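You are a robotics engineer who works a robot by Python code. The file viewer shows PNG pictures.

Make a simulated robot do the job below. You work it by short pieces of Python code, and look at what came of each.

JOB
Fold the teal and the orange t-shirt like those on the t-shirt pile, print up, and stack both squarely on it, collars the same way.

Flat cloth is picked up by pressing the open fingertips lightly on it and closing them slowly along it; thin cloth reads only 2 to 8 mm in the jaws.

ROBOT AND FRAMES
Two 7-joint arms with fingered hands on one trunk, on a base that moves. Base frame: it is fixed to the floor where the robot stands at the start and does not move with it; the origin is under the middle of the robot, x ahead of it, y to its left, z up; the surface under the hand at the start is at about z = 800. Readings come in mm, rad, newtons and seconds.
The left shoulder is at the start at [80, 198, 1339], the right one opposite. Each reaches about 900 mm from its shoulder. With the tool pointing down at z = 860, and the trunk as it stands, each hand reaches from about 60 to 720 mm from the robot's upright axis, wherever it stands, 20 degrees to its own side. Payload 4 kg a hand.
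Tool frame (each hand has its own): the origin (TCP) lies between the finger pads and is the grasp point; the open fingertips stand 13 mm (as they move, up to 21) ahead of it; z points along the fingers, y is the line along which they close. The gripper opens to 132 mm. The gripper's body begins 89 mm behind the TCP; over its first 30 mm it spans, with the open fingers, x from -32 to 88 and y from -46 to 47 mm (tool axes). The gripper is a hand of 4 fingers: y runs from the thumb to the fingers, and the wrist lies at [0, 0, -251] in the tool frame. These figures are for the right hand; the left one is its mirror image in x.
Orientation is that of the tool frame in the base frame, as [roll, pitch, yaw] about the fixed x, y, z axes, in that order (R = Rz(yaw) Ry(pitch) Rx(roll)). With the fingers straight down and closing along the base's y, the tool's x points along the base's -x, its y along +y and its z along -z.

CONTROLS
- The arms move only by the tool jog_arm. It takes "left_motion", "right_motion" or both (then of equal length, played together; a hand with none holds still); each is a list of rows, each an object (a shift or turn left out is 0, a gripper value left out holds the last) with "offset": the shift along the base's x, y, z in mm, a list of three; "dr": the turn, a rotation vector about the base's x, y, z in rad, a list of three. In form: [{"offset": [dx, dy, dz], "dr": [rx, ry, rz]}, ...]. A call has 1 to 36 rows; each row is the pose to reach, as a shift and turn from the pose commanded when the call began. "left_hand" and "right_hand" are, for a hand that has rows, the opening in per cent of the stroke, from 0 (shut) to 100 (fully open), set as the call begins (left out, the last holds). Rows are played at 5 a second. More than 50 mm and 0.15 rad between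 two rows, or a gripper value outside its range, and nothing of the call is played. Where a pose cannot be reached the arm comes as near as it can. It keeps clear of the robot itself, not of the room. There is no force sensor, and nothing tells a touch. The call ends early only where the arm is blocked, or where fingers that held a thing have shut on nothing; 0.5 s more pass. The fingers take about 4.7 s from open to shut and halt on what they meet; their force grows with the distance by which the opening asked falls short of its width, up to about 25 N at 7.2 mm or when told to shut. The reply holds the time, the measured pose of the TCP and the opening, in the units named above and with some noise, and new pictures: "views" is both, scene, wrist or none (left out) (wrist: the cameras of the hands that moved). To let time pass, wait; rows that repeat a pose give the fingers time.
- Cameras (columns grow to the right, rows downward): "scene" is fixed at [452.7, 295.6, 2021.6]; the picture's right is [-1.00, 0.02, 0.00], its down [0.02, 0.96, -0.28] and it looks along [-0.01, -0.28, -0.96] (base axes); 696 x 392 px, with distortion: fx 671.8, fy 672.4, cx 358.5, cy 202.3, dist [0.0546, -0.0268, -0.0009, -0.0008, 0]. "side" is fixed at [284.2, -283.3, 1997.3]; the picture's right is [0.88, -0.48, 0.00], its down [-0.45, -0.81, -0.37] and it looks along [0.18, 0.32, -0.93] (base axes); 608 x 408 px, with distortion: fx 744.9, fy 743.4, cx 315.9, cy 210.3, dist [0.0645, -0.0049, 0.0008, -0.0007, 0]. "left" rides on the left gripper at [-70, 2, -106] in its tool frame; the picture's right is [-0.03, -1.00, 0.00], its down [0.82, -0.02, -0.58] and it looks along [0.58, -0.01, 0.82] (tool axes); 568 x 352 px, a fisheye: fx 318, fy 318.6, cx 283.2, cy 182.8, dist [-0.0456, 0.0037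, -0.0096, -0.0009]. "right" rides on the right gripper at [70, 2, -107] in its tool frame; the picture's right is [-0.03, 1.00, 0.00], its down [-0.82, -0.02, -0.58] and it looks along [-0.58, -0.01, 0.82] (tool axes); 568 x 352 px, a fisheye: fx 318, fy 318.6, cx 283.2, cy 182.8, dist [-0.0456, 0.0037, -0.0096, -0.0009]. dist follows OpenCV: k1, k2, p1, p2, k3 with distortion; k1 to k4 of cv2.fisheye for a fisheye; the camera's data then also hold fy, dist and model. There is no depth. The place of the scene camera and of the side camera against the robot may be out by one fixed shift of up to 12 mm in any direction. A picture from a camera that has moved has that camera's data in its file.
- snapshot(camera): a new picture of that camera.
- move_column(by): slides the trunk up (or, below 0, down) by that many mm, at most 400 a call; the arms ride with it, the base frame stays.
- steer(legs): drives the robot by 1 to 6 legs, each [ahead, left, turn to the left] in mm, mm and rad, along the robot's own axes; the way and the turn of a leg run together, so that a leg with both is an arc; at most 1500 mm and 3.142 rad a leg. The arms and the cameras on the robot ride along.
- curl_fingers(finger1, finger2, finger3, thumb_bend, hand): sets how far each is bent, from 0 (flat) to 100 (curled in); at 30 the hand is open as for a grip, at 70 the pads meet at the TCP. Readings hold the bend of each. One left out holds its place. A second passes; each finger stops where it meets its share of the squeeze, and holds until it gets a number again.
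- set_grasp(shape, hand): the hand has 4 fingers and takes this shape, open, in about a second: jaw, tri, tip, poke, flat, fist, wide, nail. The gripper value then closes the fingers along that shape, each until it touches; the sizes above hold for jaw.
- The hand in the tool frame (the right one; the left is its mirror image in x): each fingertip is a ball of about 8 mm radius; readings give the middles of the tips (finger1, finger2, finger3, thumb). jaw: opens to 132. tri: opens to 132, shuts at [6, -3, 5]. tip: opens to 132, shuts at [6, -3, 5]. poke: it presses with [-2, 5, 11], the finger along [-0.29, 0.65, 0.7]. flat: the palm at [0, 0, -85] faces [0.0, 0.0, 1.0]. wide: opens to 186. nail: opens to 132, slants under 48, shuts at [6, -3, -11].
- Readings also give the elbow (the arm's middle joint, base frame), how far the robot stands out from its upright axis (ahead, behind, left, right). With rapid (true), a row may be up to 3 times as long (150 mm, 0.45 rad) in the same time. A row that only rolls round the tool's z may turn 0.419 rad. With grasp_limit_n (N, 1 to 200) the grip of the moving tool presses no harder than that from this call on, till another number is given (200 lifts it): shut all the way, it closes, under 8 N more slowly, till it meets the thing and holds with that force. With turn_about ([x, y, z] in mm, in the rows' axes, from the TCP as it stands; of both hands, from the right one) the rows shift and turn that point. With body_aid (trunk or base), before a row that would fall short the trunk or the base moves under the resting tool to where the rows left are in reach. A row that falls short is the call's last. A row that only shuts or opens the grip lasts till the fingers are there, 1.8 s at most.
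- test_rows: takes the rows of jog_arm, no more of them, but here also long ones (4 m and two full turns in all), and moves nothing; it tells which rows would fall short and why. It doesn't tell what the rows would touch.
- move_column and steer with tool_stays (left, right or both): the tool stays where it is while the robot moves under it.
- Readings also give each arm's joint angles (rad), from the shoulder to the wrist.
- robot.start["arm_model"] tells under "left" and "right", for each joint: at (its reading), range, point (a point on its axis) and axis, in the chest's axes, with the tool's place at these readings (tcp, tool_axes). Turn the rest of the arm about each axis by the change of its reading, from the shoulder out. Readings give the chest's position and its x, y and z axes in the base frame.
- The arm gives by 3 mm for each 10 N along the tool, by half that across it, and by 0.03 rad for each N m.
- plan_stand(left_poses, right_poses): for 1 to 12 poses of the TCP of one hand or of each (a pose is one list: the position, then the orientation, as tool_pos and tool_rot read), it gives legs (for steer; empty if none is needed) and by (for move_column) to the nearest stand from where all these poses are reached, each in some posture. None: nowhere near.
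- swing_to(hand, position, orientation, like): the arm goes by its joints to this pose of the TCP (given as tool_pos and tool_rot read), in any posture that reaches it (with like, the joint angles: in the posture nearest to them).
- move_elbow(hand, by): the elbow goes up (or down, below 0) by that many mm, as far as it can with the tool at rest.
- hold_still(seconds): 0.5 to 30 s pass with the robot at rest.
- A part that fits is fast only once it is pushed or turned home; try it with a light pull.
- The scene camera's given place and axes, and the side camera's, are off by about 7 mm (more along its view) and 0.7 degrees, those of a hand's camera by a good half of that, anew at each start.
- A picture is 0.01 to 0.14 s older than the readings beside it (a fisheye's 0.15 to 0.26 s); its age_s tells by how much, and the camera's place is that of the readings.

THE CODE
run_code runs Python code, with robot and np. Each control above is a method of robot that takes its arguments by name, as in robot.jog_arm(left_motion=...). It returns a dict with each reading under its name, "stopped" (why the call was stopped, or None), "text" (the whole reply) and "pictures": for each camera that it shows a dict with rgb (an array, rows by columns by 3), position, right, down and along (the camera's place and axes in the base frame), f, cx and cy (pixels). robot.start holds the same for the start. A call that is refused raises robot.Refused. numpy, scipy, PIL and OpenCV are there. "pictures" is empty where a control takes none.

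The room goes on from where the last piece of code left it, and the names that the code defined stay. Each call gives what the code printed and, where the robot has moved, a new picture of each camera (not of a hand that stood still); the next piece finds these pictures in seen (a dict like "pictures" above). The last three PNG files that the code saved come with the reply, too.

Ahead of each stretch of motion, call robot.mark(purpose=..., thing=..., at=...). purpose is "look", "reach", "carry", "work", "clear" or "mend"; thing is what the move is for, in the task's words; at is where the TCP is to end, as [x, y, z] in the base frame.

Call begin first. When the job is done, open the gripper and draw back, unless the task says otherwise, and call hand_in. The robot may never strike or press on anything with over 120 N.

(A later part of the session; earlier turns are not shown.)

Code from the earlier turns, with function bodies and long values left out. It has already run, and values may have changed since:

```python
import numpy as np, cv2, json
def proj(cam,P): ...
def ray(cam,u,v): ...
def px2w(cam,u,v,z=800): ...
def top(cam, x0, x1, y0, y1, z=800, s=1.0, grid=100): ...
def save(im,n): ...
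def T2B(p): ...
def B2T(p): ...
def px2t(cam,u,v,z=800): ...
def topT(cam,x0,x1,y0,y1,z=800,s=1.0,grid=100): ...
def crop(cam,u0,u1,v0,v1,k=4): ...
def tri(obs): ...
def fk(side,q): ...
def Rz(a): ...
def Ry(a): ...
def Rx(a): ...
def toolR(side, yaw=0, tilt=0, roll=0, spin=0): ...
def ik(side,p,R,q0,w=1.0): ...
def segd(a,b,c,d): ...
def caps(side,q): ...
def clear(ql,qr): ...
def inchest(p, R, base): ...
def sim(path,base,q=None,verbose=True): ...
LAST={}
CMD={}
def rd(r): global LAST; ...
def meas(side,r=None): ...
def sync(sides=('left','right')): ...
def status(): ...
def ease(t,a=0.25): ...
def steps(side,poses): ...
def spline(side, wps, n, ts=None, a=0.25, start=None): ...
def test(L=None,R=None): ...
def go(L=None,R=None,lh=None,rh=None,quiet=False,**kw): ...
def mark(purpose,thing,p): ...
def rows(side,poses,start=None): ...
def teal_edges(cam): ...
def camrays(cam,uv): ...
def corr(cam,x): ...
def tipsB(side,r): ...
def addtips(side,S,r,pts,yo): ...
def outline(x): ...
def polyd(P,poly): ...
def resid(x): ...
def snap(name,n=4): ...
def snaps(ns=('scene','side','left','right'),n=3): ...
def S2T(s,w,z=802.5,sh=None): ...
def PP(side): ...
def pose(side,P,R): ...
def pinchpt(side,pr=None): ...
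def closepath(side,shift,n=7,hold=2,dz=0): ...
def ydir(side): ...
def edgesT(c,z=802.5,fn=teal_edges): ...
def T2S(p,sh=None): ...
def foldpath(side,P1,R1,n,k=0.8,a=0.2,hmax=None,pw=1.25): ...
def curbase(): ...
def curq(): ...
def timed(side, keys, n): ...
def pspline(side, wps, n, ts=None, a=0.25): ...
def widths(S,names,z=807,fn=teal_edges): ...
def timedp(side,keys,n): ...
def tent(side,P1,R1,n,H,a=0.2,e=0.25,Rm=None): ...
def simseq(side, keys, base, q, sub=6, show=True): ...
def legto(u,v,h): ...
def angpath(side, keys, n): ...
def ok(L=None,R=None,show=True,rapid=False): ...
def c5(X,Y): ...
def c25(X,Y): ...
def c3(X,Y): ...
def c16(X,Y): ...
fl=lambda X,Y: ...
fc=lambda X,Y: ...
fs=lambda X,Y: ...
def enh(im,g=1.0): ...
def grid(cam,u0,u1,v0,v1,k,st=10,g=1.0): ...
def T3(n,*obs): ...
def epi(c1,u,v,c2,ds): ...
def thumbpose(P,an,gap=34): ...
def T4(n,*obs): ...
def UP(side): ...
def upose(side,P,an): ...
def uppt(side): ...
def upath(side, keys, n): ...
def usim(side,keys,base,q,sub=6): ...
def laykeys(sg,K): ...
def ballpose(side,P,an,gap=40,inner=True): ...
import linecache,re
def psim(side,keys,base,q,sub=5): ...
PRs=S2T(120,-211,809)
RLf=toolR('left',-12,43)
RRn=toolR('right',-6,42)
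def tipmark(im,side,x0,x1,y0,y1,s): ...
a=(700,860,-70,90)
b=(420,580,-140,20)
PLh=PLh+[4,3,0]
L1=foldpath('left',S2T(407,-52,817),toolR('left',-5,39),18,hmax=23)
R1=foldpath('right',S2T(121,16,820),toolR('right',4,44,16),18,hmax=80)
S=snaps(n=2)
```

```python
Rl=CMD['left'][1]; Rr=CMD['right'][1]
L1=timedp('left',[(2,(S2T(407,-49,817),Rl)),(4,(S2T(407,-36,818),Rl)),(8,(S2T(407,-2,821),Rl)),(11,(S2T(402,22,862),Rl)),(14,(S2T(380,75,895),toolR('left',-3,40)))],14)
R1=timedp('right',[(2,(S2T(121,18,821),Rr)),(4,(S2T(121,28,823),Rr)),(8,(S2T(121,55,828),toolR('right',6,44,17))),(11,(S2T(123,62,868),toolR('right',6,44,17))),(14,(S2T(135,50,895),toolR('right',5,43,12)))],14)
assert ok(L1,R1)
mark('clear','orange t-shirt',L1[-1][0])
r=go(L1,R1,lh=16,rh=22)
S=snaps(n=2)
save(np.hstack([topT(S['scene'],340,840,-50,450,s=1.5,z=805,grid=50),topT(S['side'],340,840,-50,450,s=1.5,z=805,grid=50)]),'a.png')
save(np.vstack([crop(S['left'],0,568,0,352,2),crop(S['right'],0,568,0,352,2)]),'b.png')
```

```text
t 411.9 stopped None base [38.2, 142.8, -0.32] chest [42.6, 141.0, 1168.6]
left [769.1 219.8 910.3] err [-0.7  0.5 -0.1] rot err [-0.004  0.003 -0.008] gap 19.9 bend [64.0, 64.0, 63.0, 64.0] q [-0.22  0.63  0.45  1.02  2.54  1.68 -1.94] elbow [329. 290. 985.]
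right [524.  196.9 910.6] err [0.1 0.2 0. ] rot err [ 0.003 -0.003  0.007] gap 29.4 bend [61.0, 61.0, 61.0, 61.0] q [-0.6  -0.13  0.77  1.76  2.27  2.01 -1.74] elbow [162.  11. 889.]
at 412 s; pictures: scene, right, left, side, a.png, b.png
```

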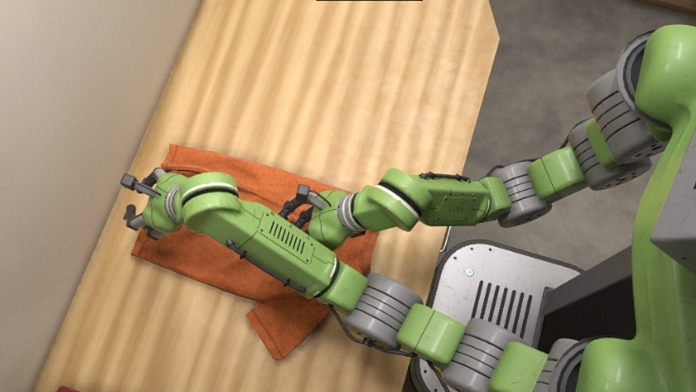

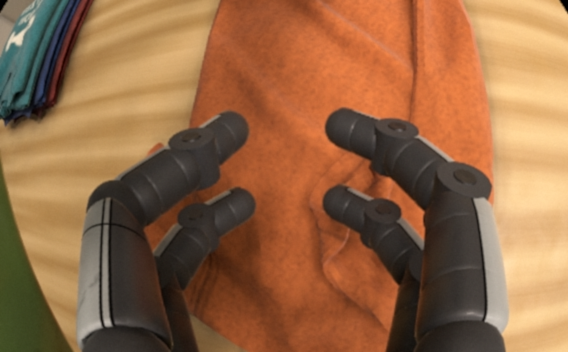

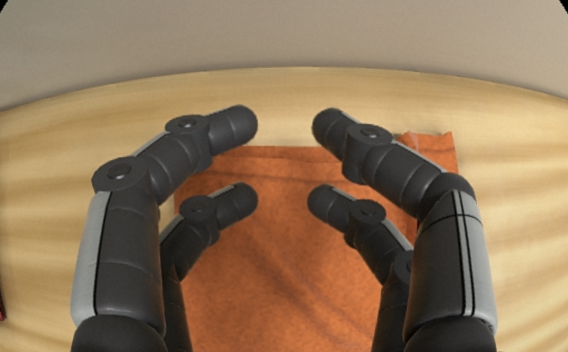

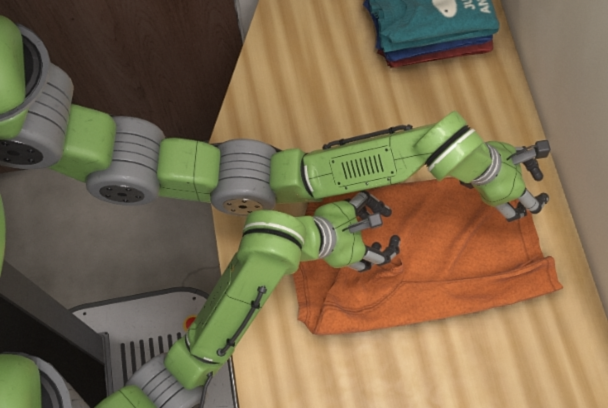

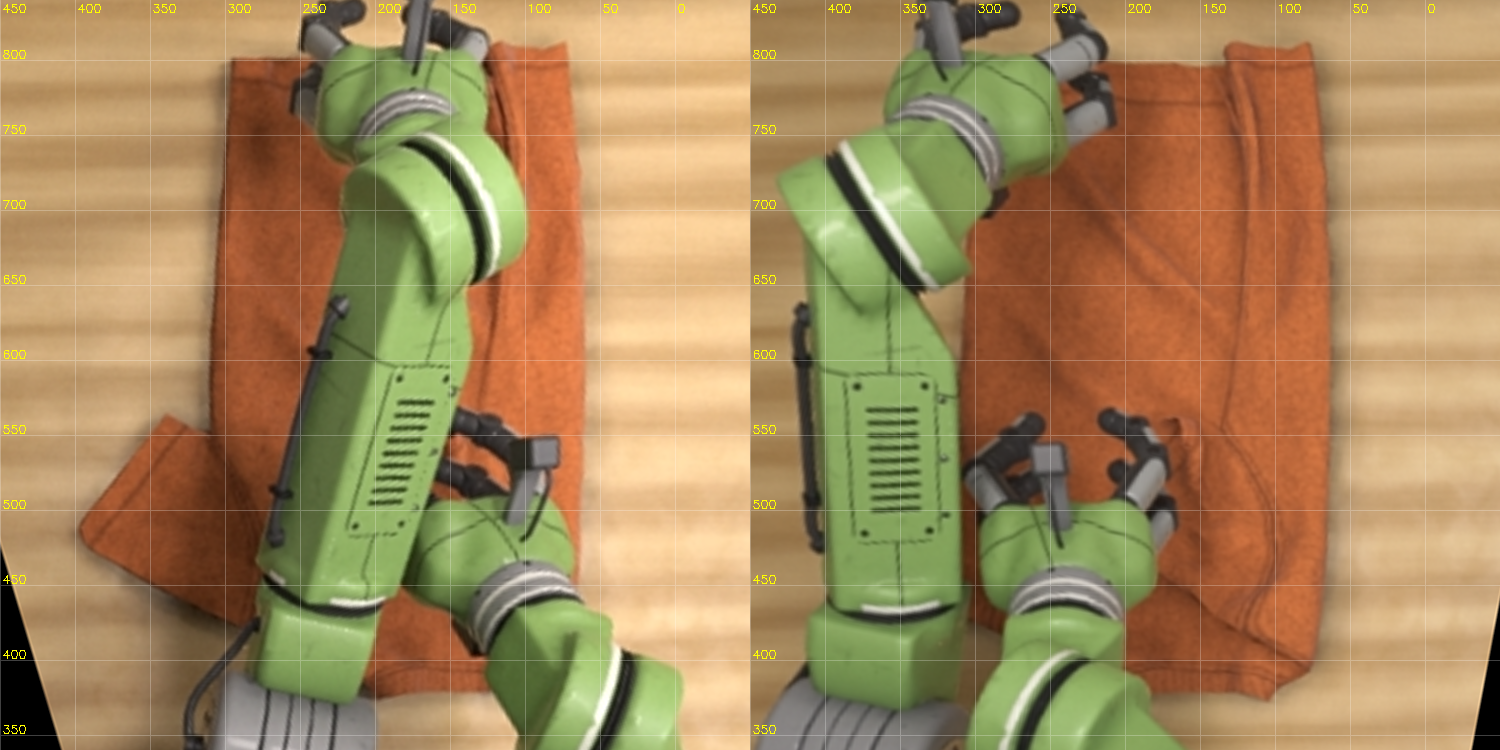

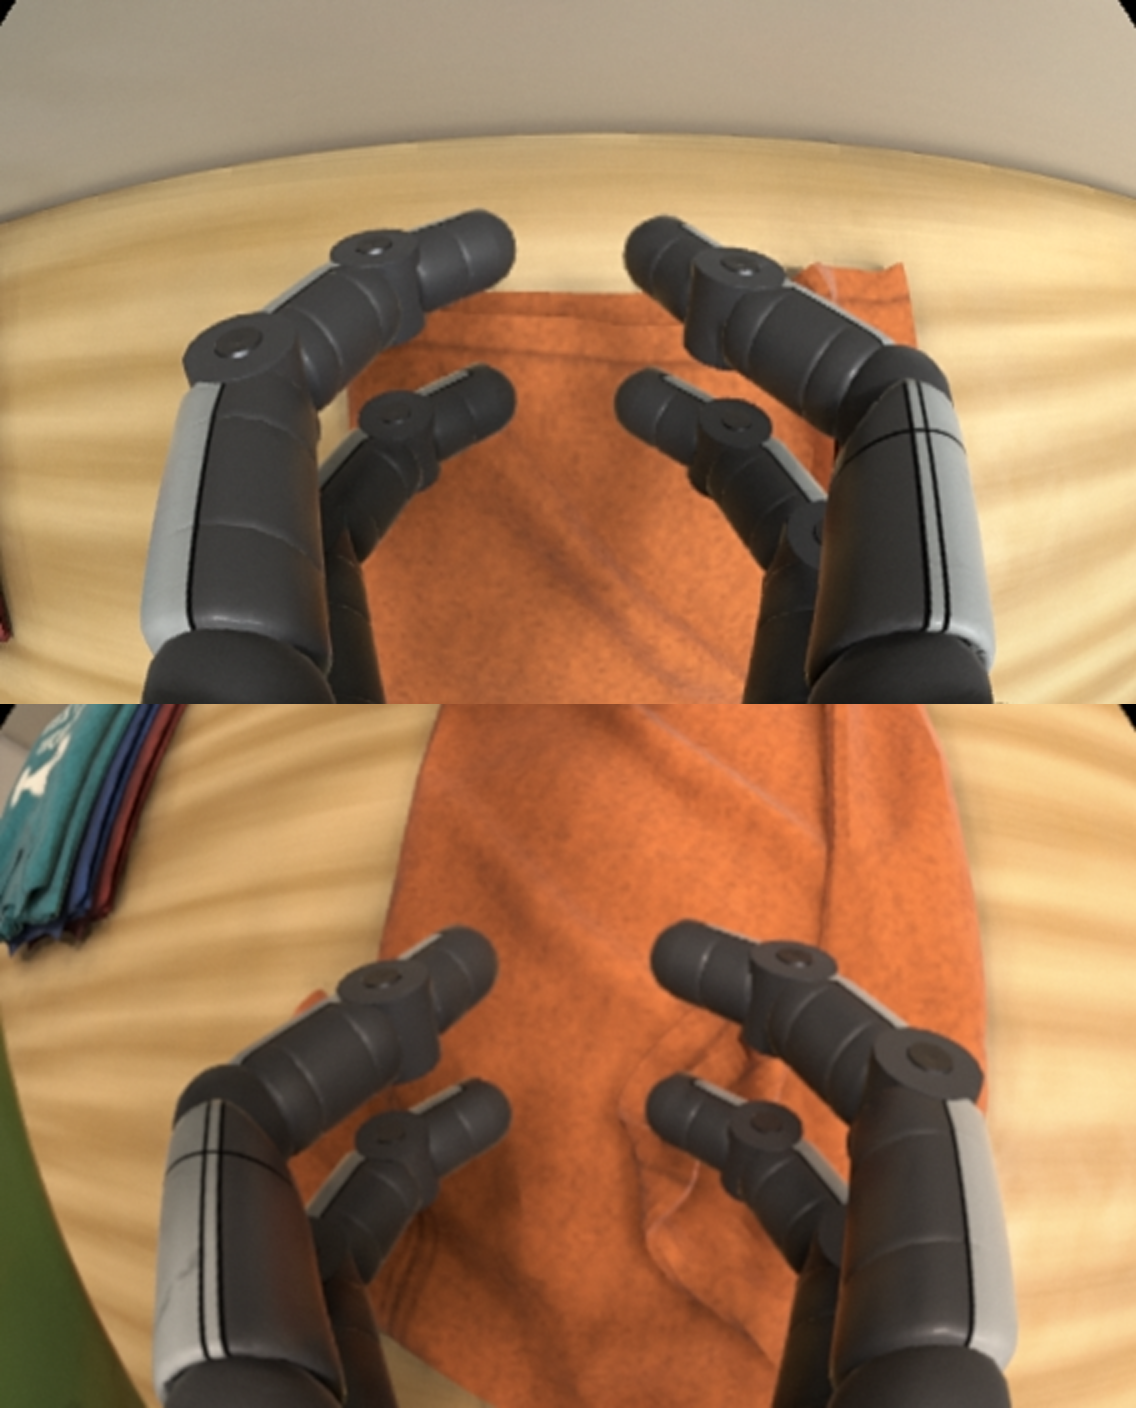

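```python
PLs=np.array([487,362,809.]); PRh=np.array([780,271,809.])
RLn=toolR('left',6,42); RRf=toolR('right',12,43)
L1=timedp('left',[(5,((690,310,900),toolR('left',0,41))),(13,(PLs+[10,0,55],RLn)),(18,(PLs+[0,0,22],RLn))],18)
R1=timedp('right',[(5,((560,185,900),toolR('right',6,43,6))),(14,(PRh+[-25,-12,50],RRf)),(18,(PRh+[0,0,22],RRf))],18)
assert ok(L1,R1)
mark('reach','orange t-shirt',PLs)
r=go(L1,R1,lh=29,rh=23)
S=snaps(n=2)
b=(700,860,200,360); a=(420,580,280,440)
save(np.hstack([tipmark(topT(S['left'],*a,s=4,z=802.5,grid=20),'left',*a,4),tipmark(topT(S['right'],*b,s=4,z=802.5,grid=20),'right',*b,4)]),'a.png')
print(B2T(tipsB('left',LAST)).round(),B2T(tipsB('right',LAST)).round())
save(np.hstack([topT(S['scene'],340,840,-50,450,s=1.5,z=805,grid=50),topT(S['side'],340,840,-50,450,s=1.5,z=805,grid=50)]),'b.png')
```

```text
t 416.7 stopped None base [38.2, 142.8, -0.32] chest [42.5, 141.8, 1168.6]
left [496.4 363.7 846.7] err [-0.6  0.7 -0.1] rot err [-0.007  0.004 -0.006] gap 37.2 bend [58.0, 58.0, 58.0, 59.0] q [ 0.01 -0.46  0.71  2.04  2.48  1.88 -2.1 ] elbow [ 72. 345. 864.]
right [789.9 272.8 846.4] err [ 0.3 -0.3 -0.5] rot err [0.005 0.005 0.   ] gap 31.0 bend [61.0, 61.0, 61.0, 60.0] q [-0.48  1.03  0.07  0.56  2.62  1.11 -1.54] elbow [ 349.   93. 1039.]
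[[511. 392. 856.]
 [483. 390. 830.]
 [488. 335. 832.]
 [516. 339. 855.]] [[811. 253. 854.]
 [785. 248. 831.]
 [775. 293. 830.]
 [801. 299. 856.]]
at 417 s; pictures: scene, right, left, side, a.png, b.png
```

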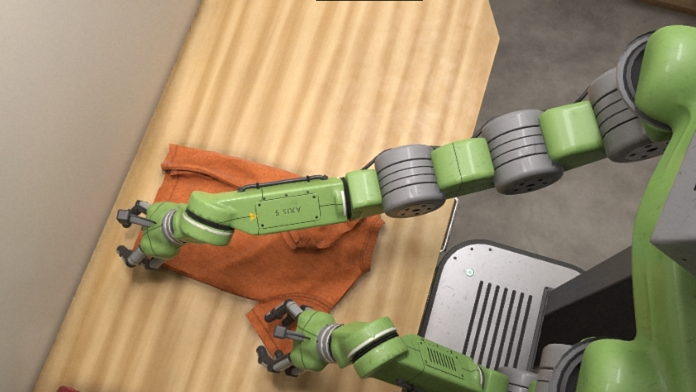

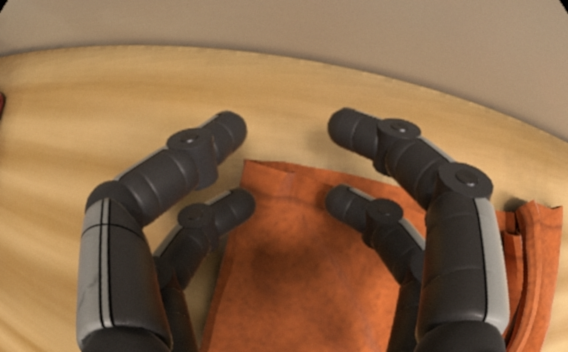

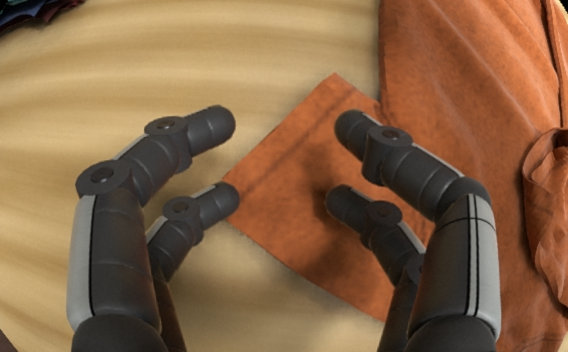

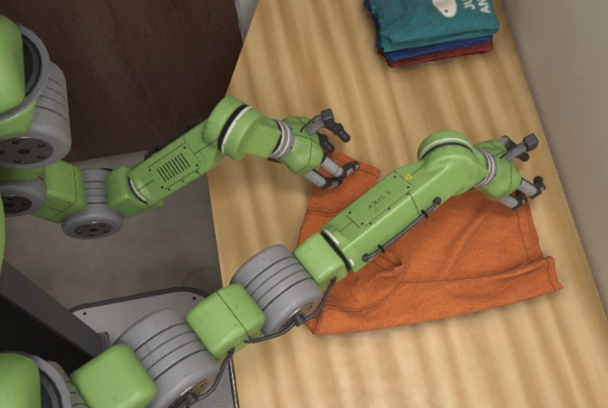

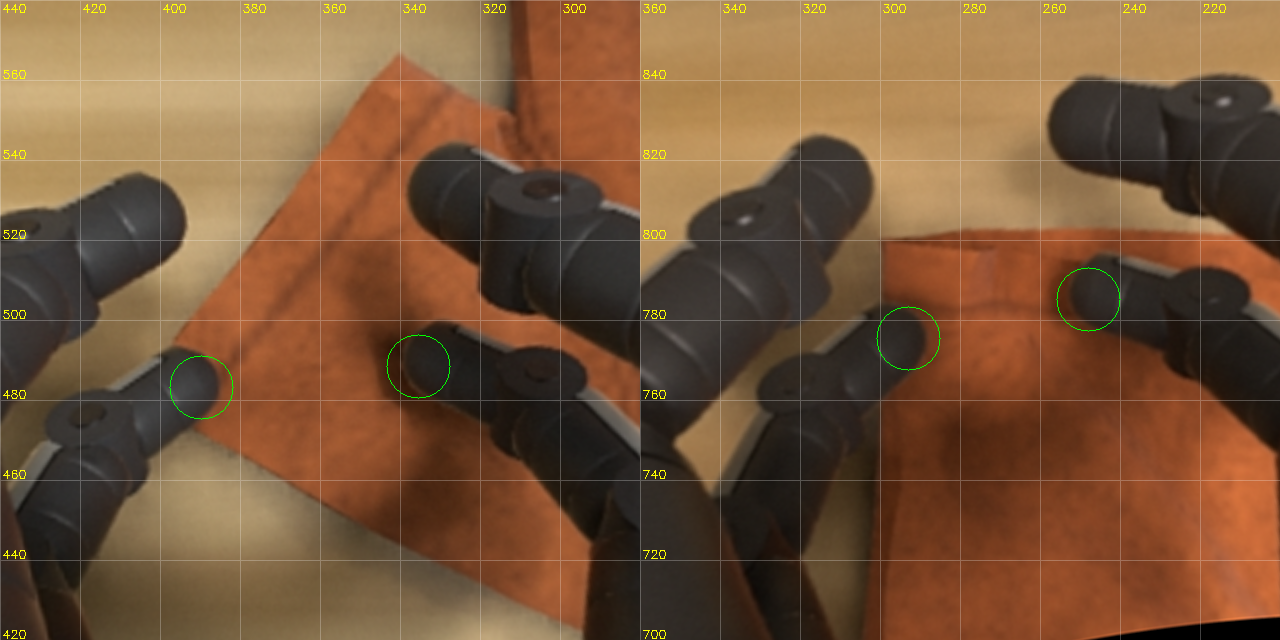

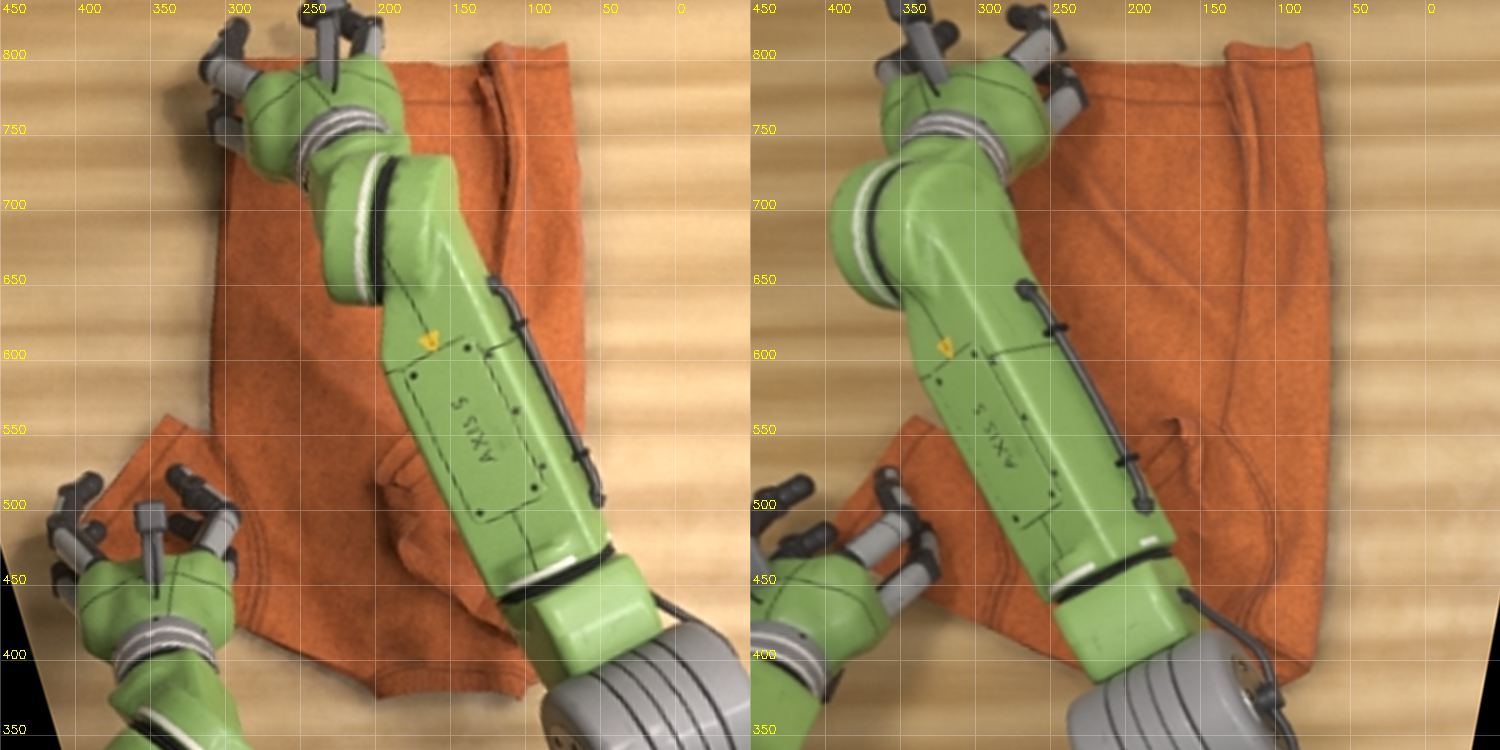

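```python
PRh=PRh+[2,3,0]; PLs=PLs+[2,0,0]
L1=pspline('left',[(PLs,RLn)],4,a=0.3); R1=pspline('right',[(PRh,RRf)],4,a=0.3)
assert ok(L1,R1)
r=go(L1,R1,quiet=True)
tl,tr=B2T(tipsB('left',LAST))[1:3],B2T(tipsB('right',LAST))[1:3]; print(tl.round(1),tr.round(1),[T2S(p).round() for p in np.vstack([tl,tr])])
r=go(closepath('left',-16*ydir('left')),closepath('right',-12*ydir('right'),n=6,hold=3),lh=0,rh=0)
S=snaps(('left','right'),n=2)
save(np.hstack([crop(S['left'],140,430,60,330,3),crop(S['right'],140,430,60,330,3)]),'a.png')
for s in ['left','right']: print(s,T2S(pinchpt(s)))
```

```text
[[485.1 389.6 810.5]
 [490.4 335.3 811.8]] [[787.1 251.  810.8]
 [777.1 295.9 810.4]] [array([103., 240.]), array([109., 186.]), array([407., 107.]), array([397., 151.])]
t 420.1 stopped None base [38.1, 142.8, -0.32] chest [41.0, 141.9, 1168.7]
left [499.4 347.7 827.7] err [-1.2  0.6  2.9] rot err [-0.004  0.003 -0.006] gap 0.0 bend [69.0, 66.0, 71.0, 70.0] q [-0.05 -0.45  0.65  2.02  2.48  1.8  -2.01] elbow [ 67. 345. 860.]
right [794.2 263.9 827.5] err [ 0.2 -0.4  2.6] rot err [0.004 0.001 0.001] gap 0.0 bend [70.0, 70.0, 69.0, 70.0] q [-0.46  1.07  0.02  0.51  2.65  1.02 -1.51] elbow [ 352.   90. 1041.]
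left [107.96997102 197.10590074]
right [404.66663397 117.47822797]
at 423 s; pictures: scene, right, left, side, a.png
```

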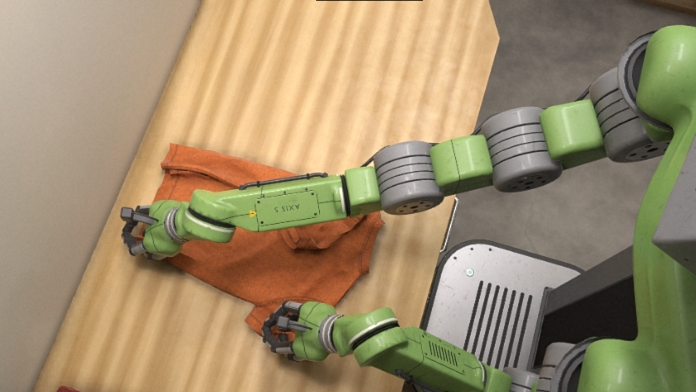

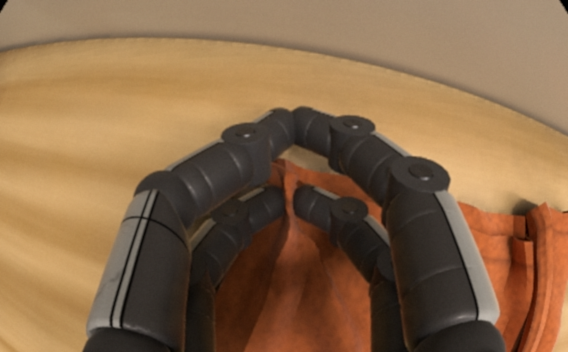

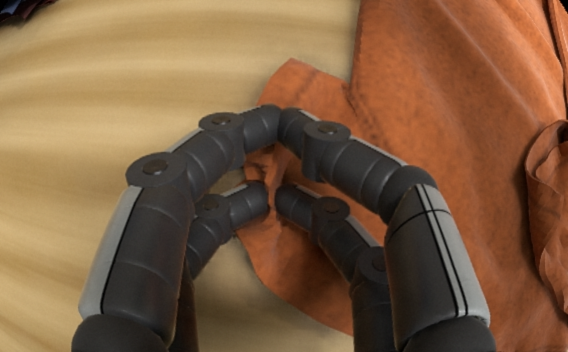

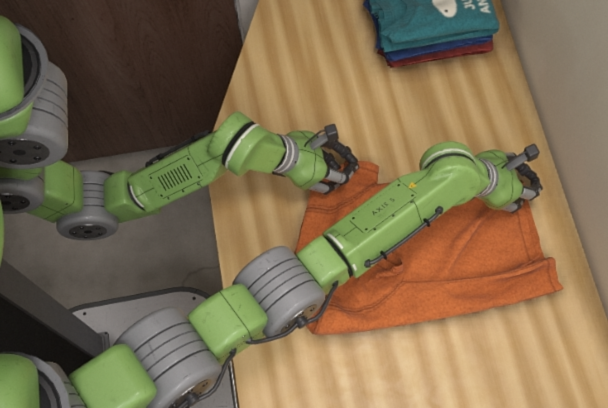

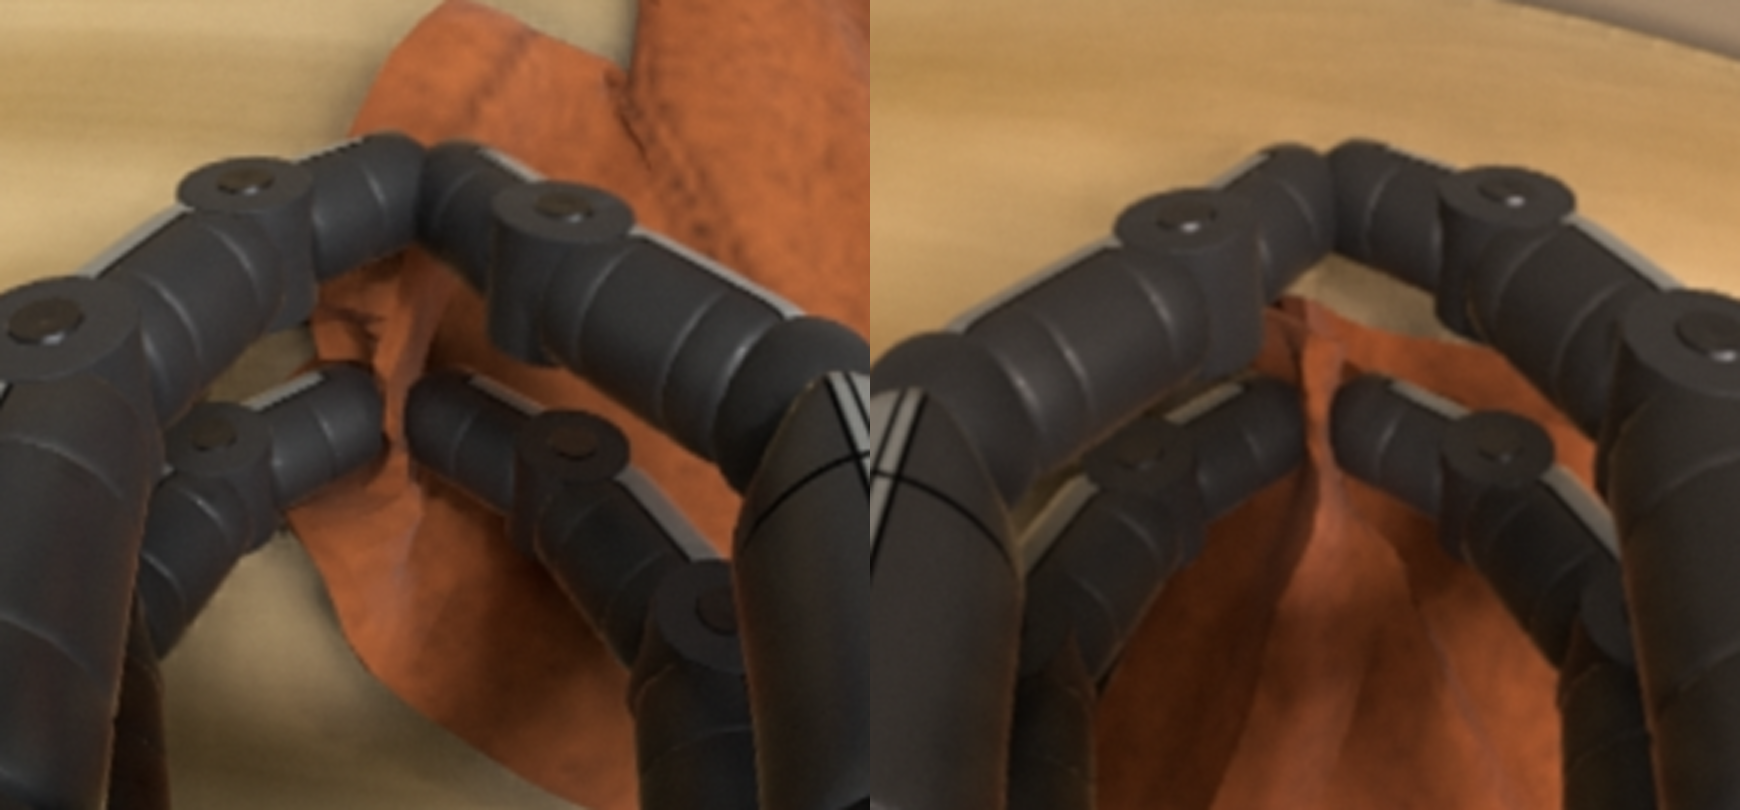

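```python
R1=foldpath('right',S2T(404,54,817),toolR('right',3,39),18,hmax=23)
L1=foldpath('left',S2T(109,-17,832),toolR('left',-12,46,-23),18,hmax=80)
assert ok(L1,R1)
mark('work','orange t-shirt',L1[-1][0])
r=go(L1,R1)
S=snaps(n=2)
save(np.hstack([topT(S['scene'],340,840,-50,350,s=1.8,z=805,grid=50),topT(S['side'],340,840,-50,350,s=1.8,z=805,grid=50)]),'a.png')
save(np.hstack([topT(S['left'],420,620,30,290,s=3.5,z=805,grid=20),topT(S['right'],640,840,100,300,s=3.5,z=805,grid=20)]),'b.png')
```

```text
t 429.7 stopped None base [38.2, 142.8, -0.32] chest [42.5, 141.6, 1168.6]
left [496.1 136.9 847. ] err [-0.6 -0.1 -0.1] rot err [ 0.001 -0.    -0.004] gap 0.0 bend [70.0, 67.0, 71.0, 70.0] q [-0.38 -0.34  0.55  2.01  2.81  1.61 -1.68] elbow [ 85. 340. 853.]
right [794.1 198.5 832.6] err [ 0.4 -0.5  0.4] rot err [-0.001 -0.003  0.001] gap 0.0 bend [70.0, 70.0, 69.0, 70.0] q [-0.4   0.95  0.14  0.61  2.54  1.25 -1.52] elbow [ 350.   69. 1025.]
at 436 s; pictures: scene, right, left, side, a.png, b.png
```

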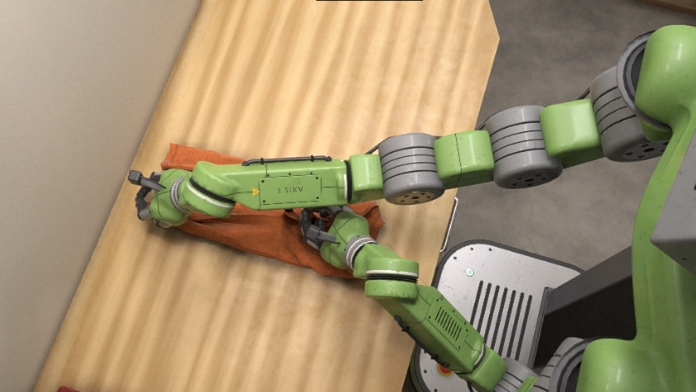

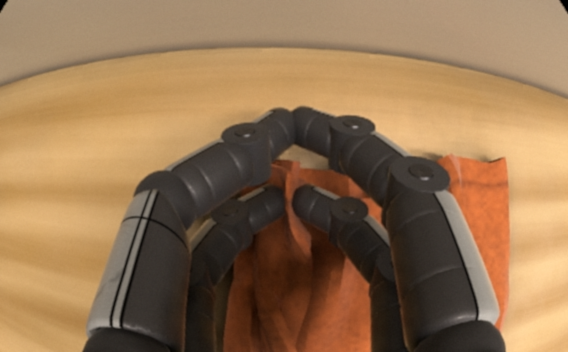

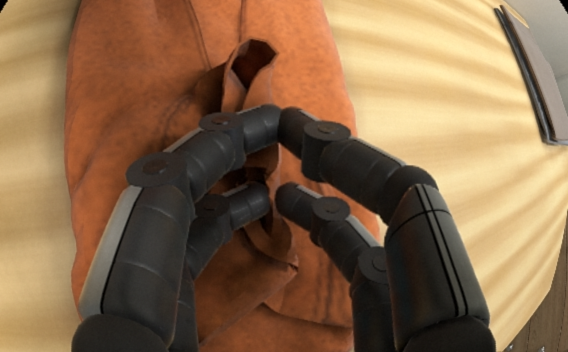

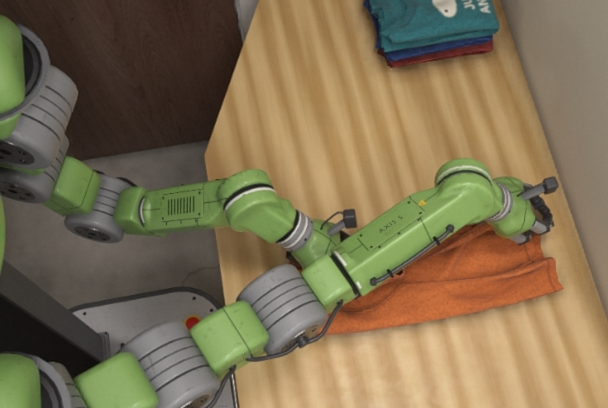

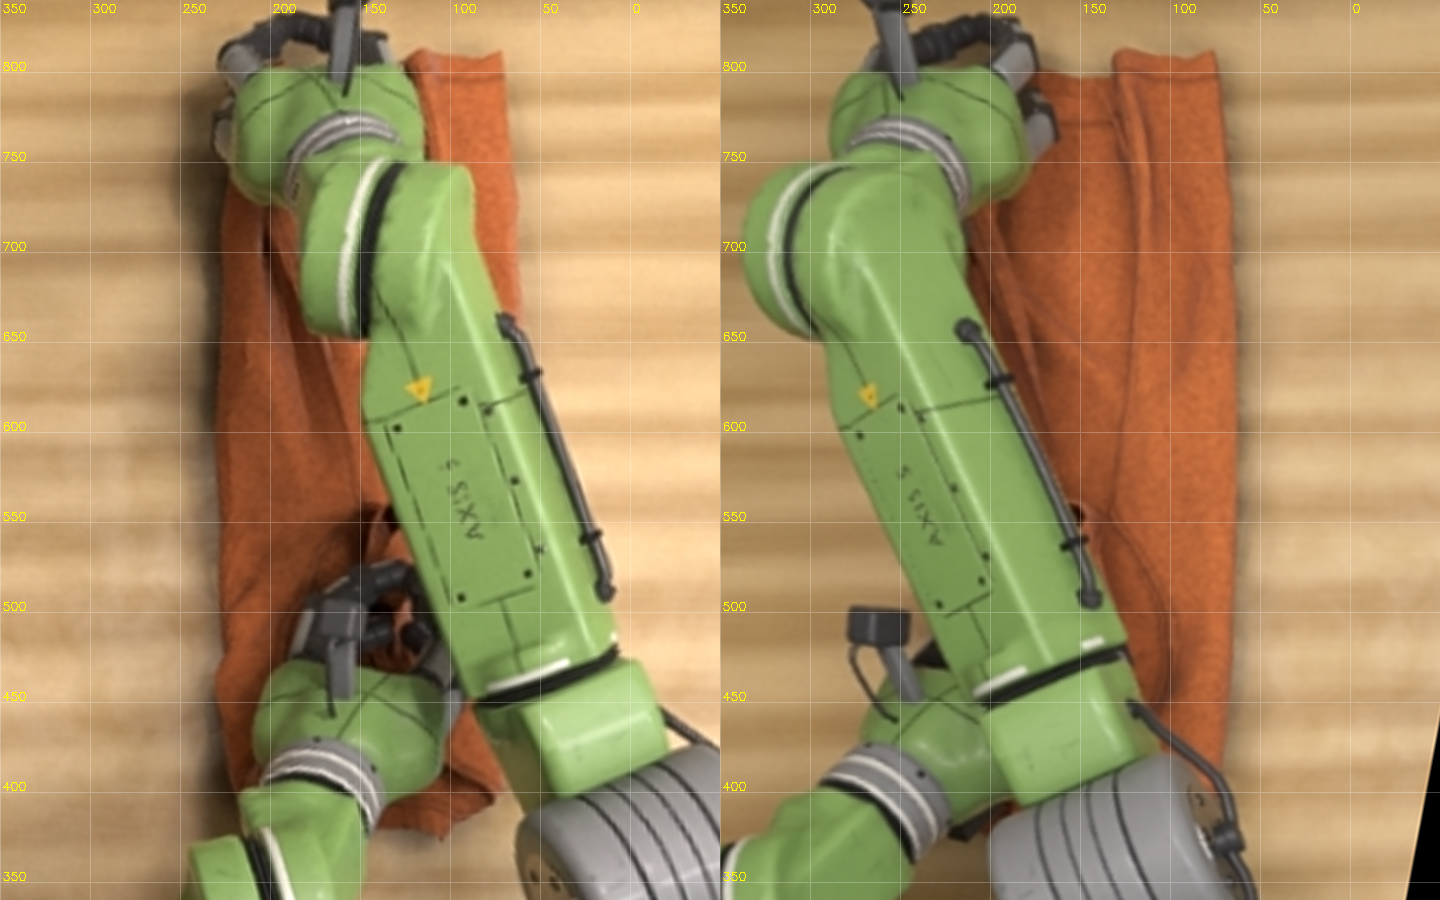

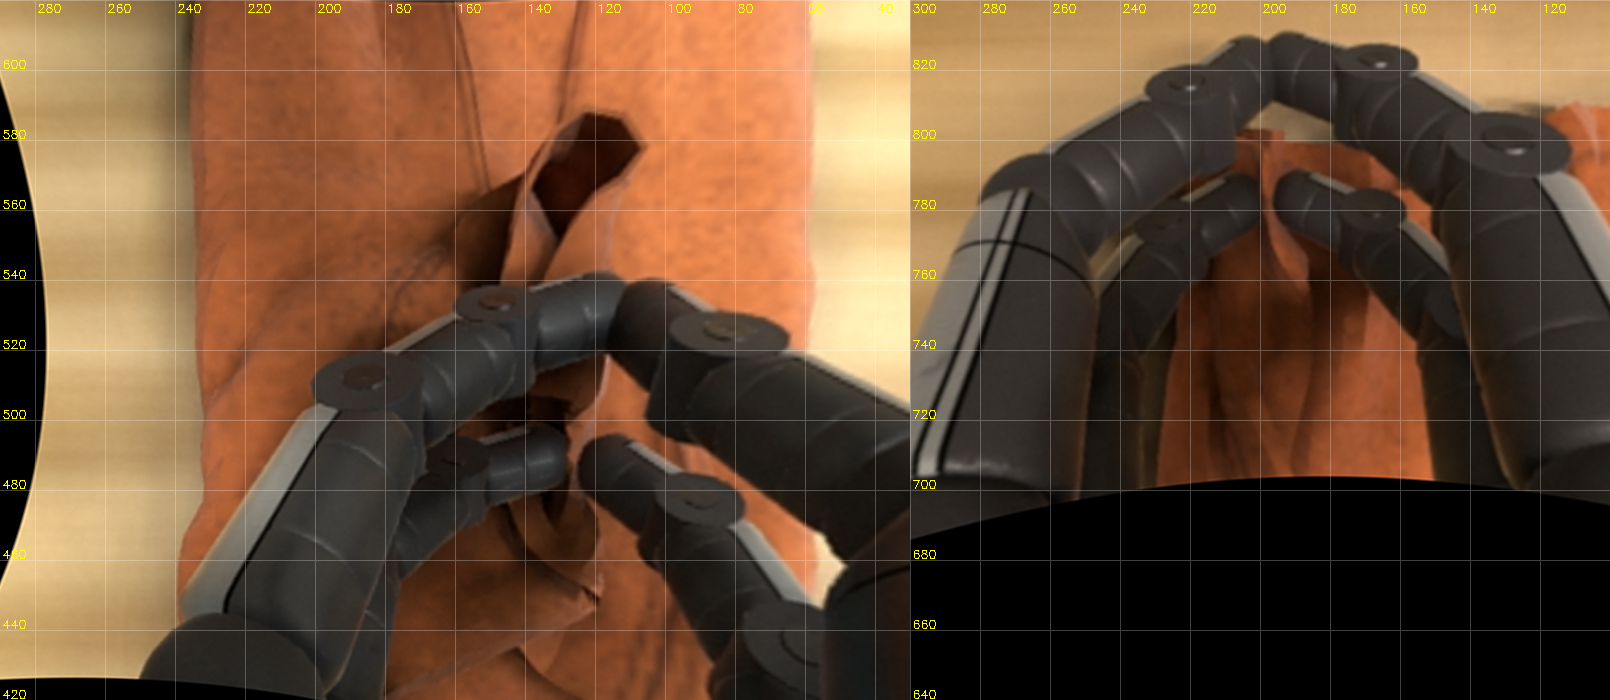

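```python
Rl=CMD['left'][1]; Rr=CMD['right'][1]
R1=timedp('right',[(2,(S2T(404,51,817),Rr)),(4,(S2T(404,38,818),Rr)),(8,(S2T(404,2,822),Rr)),(12,(S2T(400,-30,862),Rr)),(16,(S2T(380,-75,900),toolR('right',0,39)))],16)
L1=timedp('left',[(2,(S2T(109,-18,832),Rl)),(4,(S2T(109,-26,832),Rl)),(10,(S2T(110,-66,833),toolR('left',-13,46,-23))),(13,(S2T(112,-66,872),toolR('left',-14,46,-22))),(16,(S2T(112,-10,900),toolR('left',-12,44,-16)))],16)
assert ok(L1,R1)
mark('clear','orange t-shirt',L1[-1][0])
r=go(L1,R1,lh=20,rh=16)
S=snaps(n=2)
save(np.hstack([topT(S['scene'],340,840,-50,350,s=1.8,z=805,grid=50),topT(S['side'],340,840,-50,350,s=1.8,z=805,grid=50)]),'a.png')
save(np.vstack([crop(S['left'],0,568,0,352,2),crop(S['right'],0,568,0,352,2)]),'b.png')
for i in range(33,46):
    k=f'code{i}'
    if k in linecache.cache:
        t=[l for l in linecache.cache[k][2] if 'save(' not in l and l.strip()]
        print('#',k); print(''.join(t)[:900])
```

```text
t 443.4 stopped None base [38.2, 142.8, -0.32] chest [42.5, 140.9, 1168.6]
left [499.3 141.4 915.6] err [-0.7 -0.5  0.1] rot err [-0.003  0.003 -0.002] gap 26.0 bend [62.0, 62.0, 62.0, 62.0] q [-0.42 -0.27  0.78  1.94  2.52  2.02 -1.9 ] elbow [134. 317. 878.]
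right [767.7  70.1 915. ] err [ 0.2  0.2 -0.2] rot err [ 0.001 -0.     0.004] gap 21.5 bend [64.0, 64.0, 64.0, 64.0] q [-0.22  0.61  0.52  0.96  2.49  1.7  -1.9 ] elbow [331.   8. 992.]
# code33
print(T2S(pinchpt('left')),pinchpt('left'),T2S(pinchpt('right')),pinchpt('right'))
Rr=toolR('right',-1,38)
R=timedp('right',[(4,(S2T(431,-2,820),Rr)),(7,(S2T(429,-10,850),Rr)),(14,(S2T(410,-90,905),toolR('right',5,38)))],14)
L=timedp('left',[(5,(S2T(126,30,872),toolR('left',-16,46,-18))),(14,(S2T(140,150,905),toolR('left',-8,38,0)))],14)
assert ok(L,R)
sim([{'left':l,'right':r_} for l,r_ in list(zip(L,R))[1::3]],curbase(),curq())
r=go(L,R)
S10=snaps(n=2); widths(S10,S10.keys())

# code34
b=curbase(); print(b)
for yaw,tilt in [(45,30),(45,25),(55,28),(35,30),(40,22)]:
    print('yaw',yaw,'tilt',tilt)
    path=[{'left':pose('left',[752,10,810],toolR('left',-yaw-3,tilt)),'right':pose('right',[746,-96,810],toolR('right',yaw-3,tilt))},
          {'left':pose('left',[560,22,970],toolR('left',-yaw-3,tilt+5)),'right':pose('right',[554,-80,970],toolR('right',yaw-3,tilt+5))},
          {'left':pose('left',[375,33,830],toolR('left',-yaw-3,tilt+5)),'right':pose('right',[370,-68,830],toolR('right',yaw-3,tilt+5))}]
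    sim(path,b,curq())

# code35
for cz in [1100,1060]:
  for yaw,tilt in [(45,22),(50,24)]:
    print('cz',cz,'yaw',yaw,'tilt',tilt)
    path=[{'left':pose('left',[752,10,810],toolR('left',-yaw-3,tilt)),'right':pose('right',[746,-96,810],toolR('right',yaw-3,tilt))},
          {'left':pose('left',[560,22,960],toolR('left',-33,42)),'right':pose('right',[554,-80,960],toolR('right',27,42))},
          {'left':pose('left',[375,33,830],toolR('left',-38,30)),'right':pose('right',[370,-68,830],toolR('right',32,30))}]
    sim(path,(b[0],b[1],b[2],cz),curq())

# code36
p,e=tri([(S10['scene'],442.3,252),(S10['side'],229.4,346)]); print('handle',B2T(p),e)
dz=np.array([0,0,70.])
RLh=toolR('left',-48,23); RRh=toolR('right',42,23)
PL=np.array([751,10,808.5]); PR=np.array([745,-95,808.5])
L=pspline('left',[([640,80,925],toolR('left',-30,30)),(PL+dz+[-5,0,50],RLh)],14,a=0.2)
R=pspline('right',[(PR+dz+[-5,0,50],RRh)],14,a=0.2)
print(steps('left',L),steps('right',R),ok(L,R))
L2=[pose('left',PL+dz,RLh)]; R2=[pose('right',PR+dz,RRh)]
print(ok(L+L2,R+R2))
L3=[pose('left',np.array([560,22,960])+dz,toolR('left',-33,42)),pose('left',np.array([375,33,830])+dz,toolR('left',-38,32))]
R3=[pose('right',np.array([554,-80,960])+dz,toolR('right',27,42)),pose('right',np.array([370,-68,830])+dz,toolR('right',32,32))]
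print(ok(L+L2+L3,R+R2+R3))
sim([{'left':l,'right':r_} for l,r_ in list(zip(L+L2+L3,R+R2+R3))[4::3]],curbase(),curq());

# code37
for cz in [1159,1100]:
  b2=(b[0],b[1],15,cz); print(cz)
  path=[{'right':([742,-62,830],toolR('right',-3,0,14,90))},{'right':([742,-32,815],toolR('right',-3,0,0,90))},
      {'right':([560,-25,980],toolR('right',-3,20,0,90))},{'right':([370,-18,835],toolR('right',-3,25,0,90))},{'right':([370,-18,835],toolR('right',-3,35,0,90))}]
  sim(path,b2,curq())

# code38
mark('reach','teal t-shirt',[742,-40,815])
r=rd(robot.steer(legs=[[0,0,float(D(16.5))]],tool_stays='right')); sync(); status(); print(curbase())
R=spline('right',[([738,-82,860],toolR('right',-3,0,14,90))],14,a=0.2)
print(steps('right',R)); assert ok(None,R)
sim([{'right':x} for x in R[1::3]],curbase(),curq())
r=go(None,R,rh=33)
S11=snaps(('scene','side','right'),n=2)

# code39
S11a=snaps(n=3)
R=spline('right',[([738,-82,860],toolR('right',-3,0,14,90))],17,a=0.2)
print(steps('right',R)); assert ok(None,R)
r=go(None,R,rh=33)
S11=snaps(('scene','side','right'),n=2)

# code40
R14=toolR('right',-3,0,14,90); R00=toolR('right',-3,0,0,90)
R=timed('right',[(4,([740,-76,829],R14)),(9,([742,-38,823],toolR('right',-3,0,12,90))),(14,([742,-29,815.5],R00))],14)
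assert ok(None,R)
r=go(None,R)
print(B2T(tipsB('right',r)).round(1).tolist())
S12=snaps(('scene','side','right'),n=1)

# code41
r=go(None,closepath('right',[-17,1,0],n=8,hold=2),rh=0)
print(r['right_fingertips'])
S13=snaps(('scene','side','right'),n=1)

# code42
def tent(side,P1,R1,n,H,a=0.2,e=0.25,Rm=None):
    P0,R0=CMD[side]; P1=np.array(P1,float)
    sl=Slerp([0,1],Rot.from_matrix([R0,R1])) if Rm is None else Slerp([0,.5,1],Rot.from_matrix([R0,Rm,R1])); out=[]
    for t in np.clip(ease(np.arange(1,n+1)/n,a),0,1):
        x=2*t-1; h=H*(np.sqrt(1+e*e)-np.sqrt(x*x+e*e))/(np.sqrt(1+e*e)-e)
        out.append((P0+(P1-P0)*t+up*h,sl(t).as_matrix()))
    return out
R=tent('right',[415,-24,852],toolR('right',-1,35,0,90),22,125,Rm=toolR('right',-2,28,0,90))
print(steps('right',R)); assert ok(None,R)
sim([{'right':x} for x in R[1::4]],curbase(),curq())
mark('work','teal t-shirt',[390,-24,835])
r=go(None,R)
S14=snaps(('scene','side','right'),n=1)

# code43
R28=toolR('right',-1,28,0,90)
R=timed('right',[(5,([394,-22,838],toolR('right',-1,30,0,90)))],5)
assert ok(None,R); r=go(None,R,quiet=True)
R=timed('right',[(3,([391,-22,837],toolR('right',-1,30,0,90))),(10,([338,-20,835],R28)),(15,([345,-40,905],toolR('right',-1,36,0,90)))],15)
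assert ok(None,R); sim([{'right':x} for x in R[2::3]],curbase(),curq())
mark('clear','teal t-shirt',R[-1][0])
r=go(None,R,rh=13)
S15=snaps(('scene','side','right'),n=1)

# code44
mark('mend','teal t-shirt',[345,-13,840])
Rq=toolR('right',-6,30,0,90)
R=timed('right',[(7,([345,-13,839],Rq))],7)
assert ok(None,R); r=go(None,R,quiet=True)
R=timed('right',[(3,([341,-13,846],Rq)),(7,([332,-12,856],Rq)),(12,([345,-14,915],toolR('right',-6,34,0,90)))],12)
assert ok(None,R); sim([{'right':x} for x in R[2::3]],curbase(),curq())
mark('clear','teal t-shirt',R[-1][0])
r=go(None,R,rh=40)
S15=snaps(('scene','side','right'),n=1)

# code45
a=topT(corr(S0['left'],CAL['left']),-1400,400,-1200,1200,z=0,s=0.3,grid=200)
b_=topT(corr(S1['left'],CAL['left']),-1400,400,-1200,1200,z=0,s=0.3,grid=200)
at 443 s; pictures: scene, right, left, side, a.png, b.png
```

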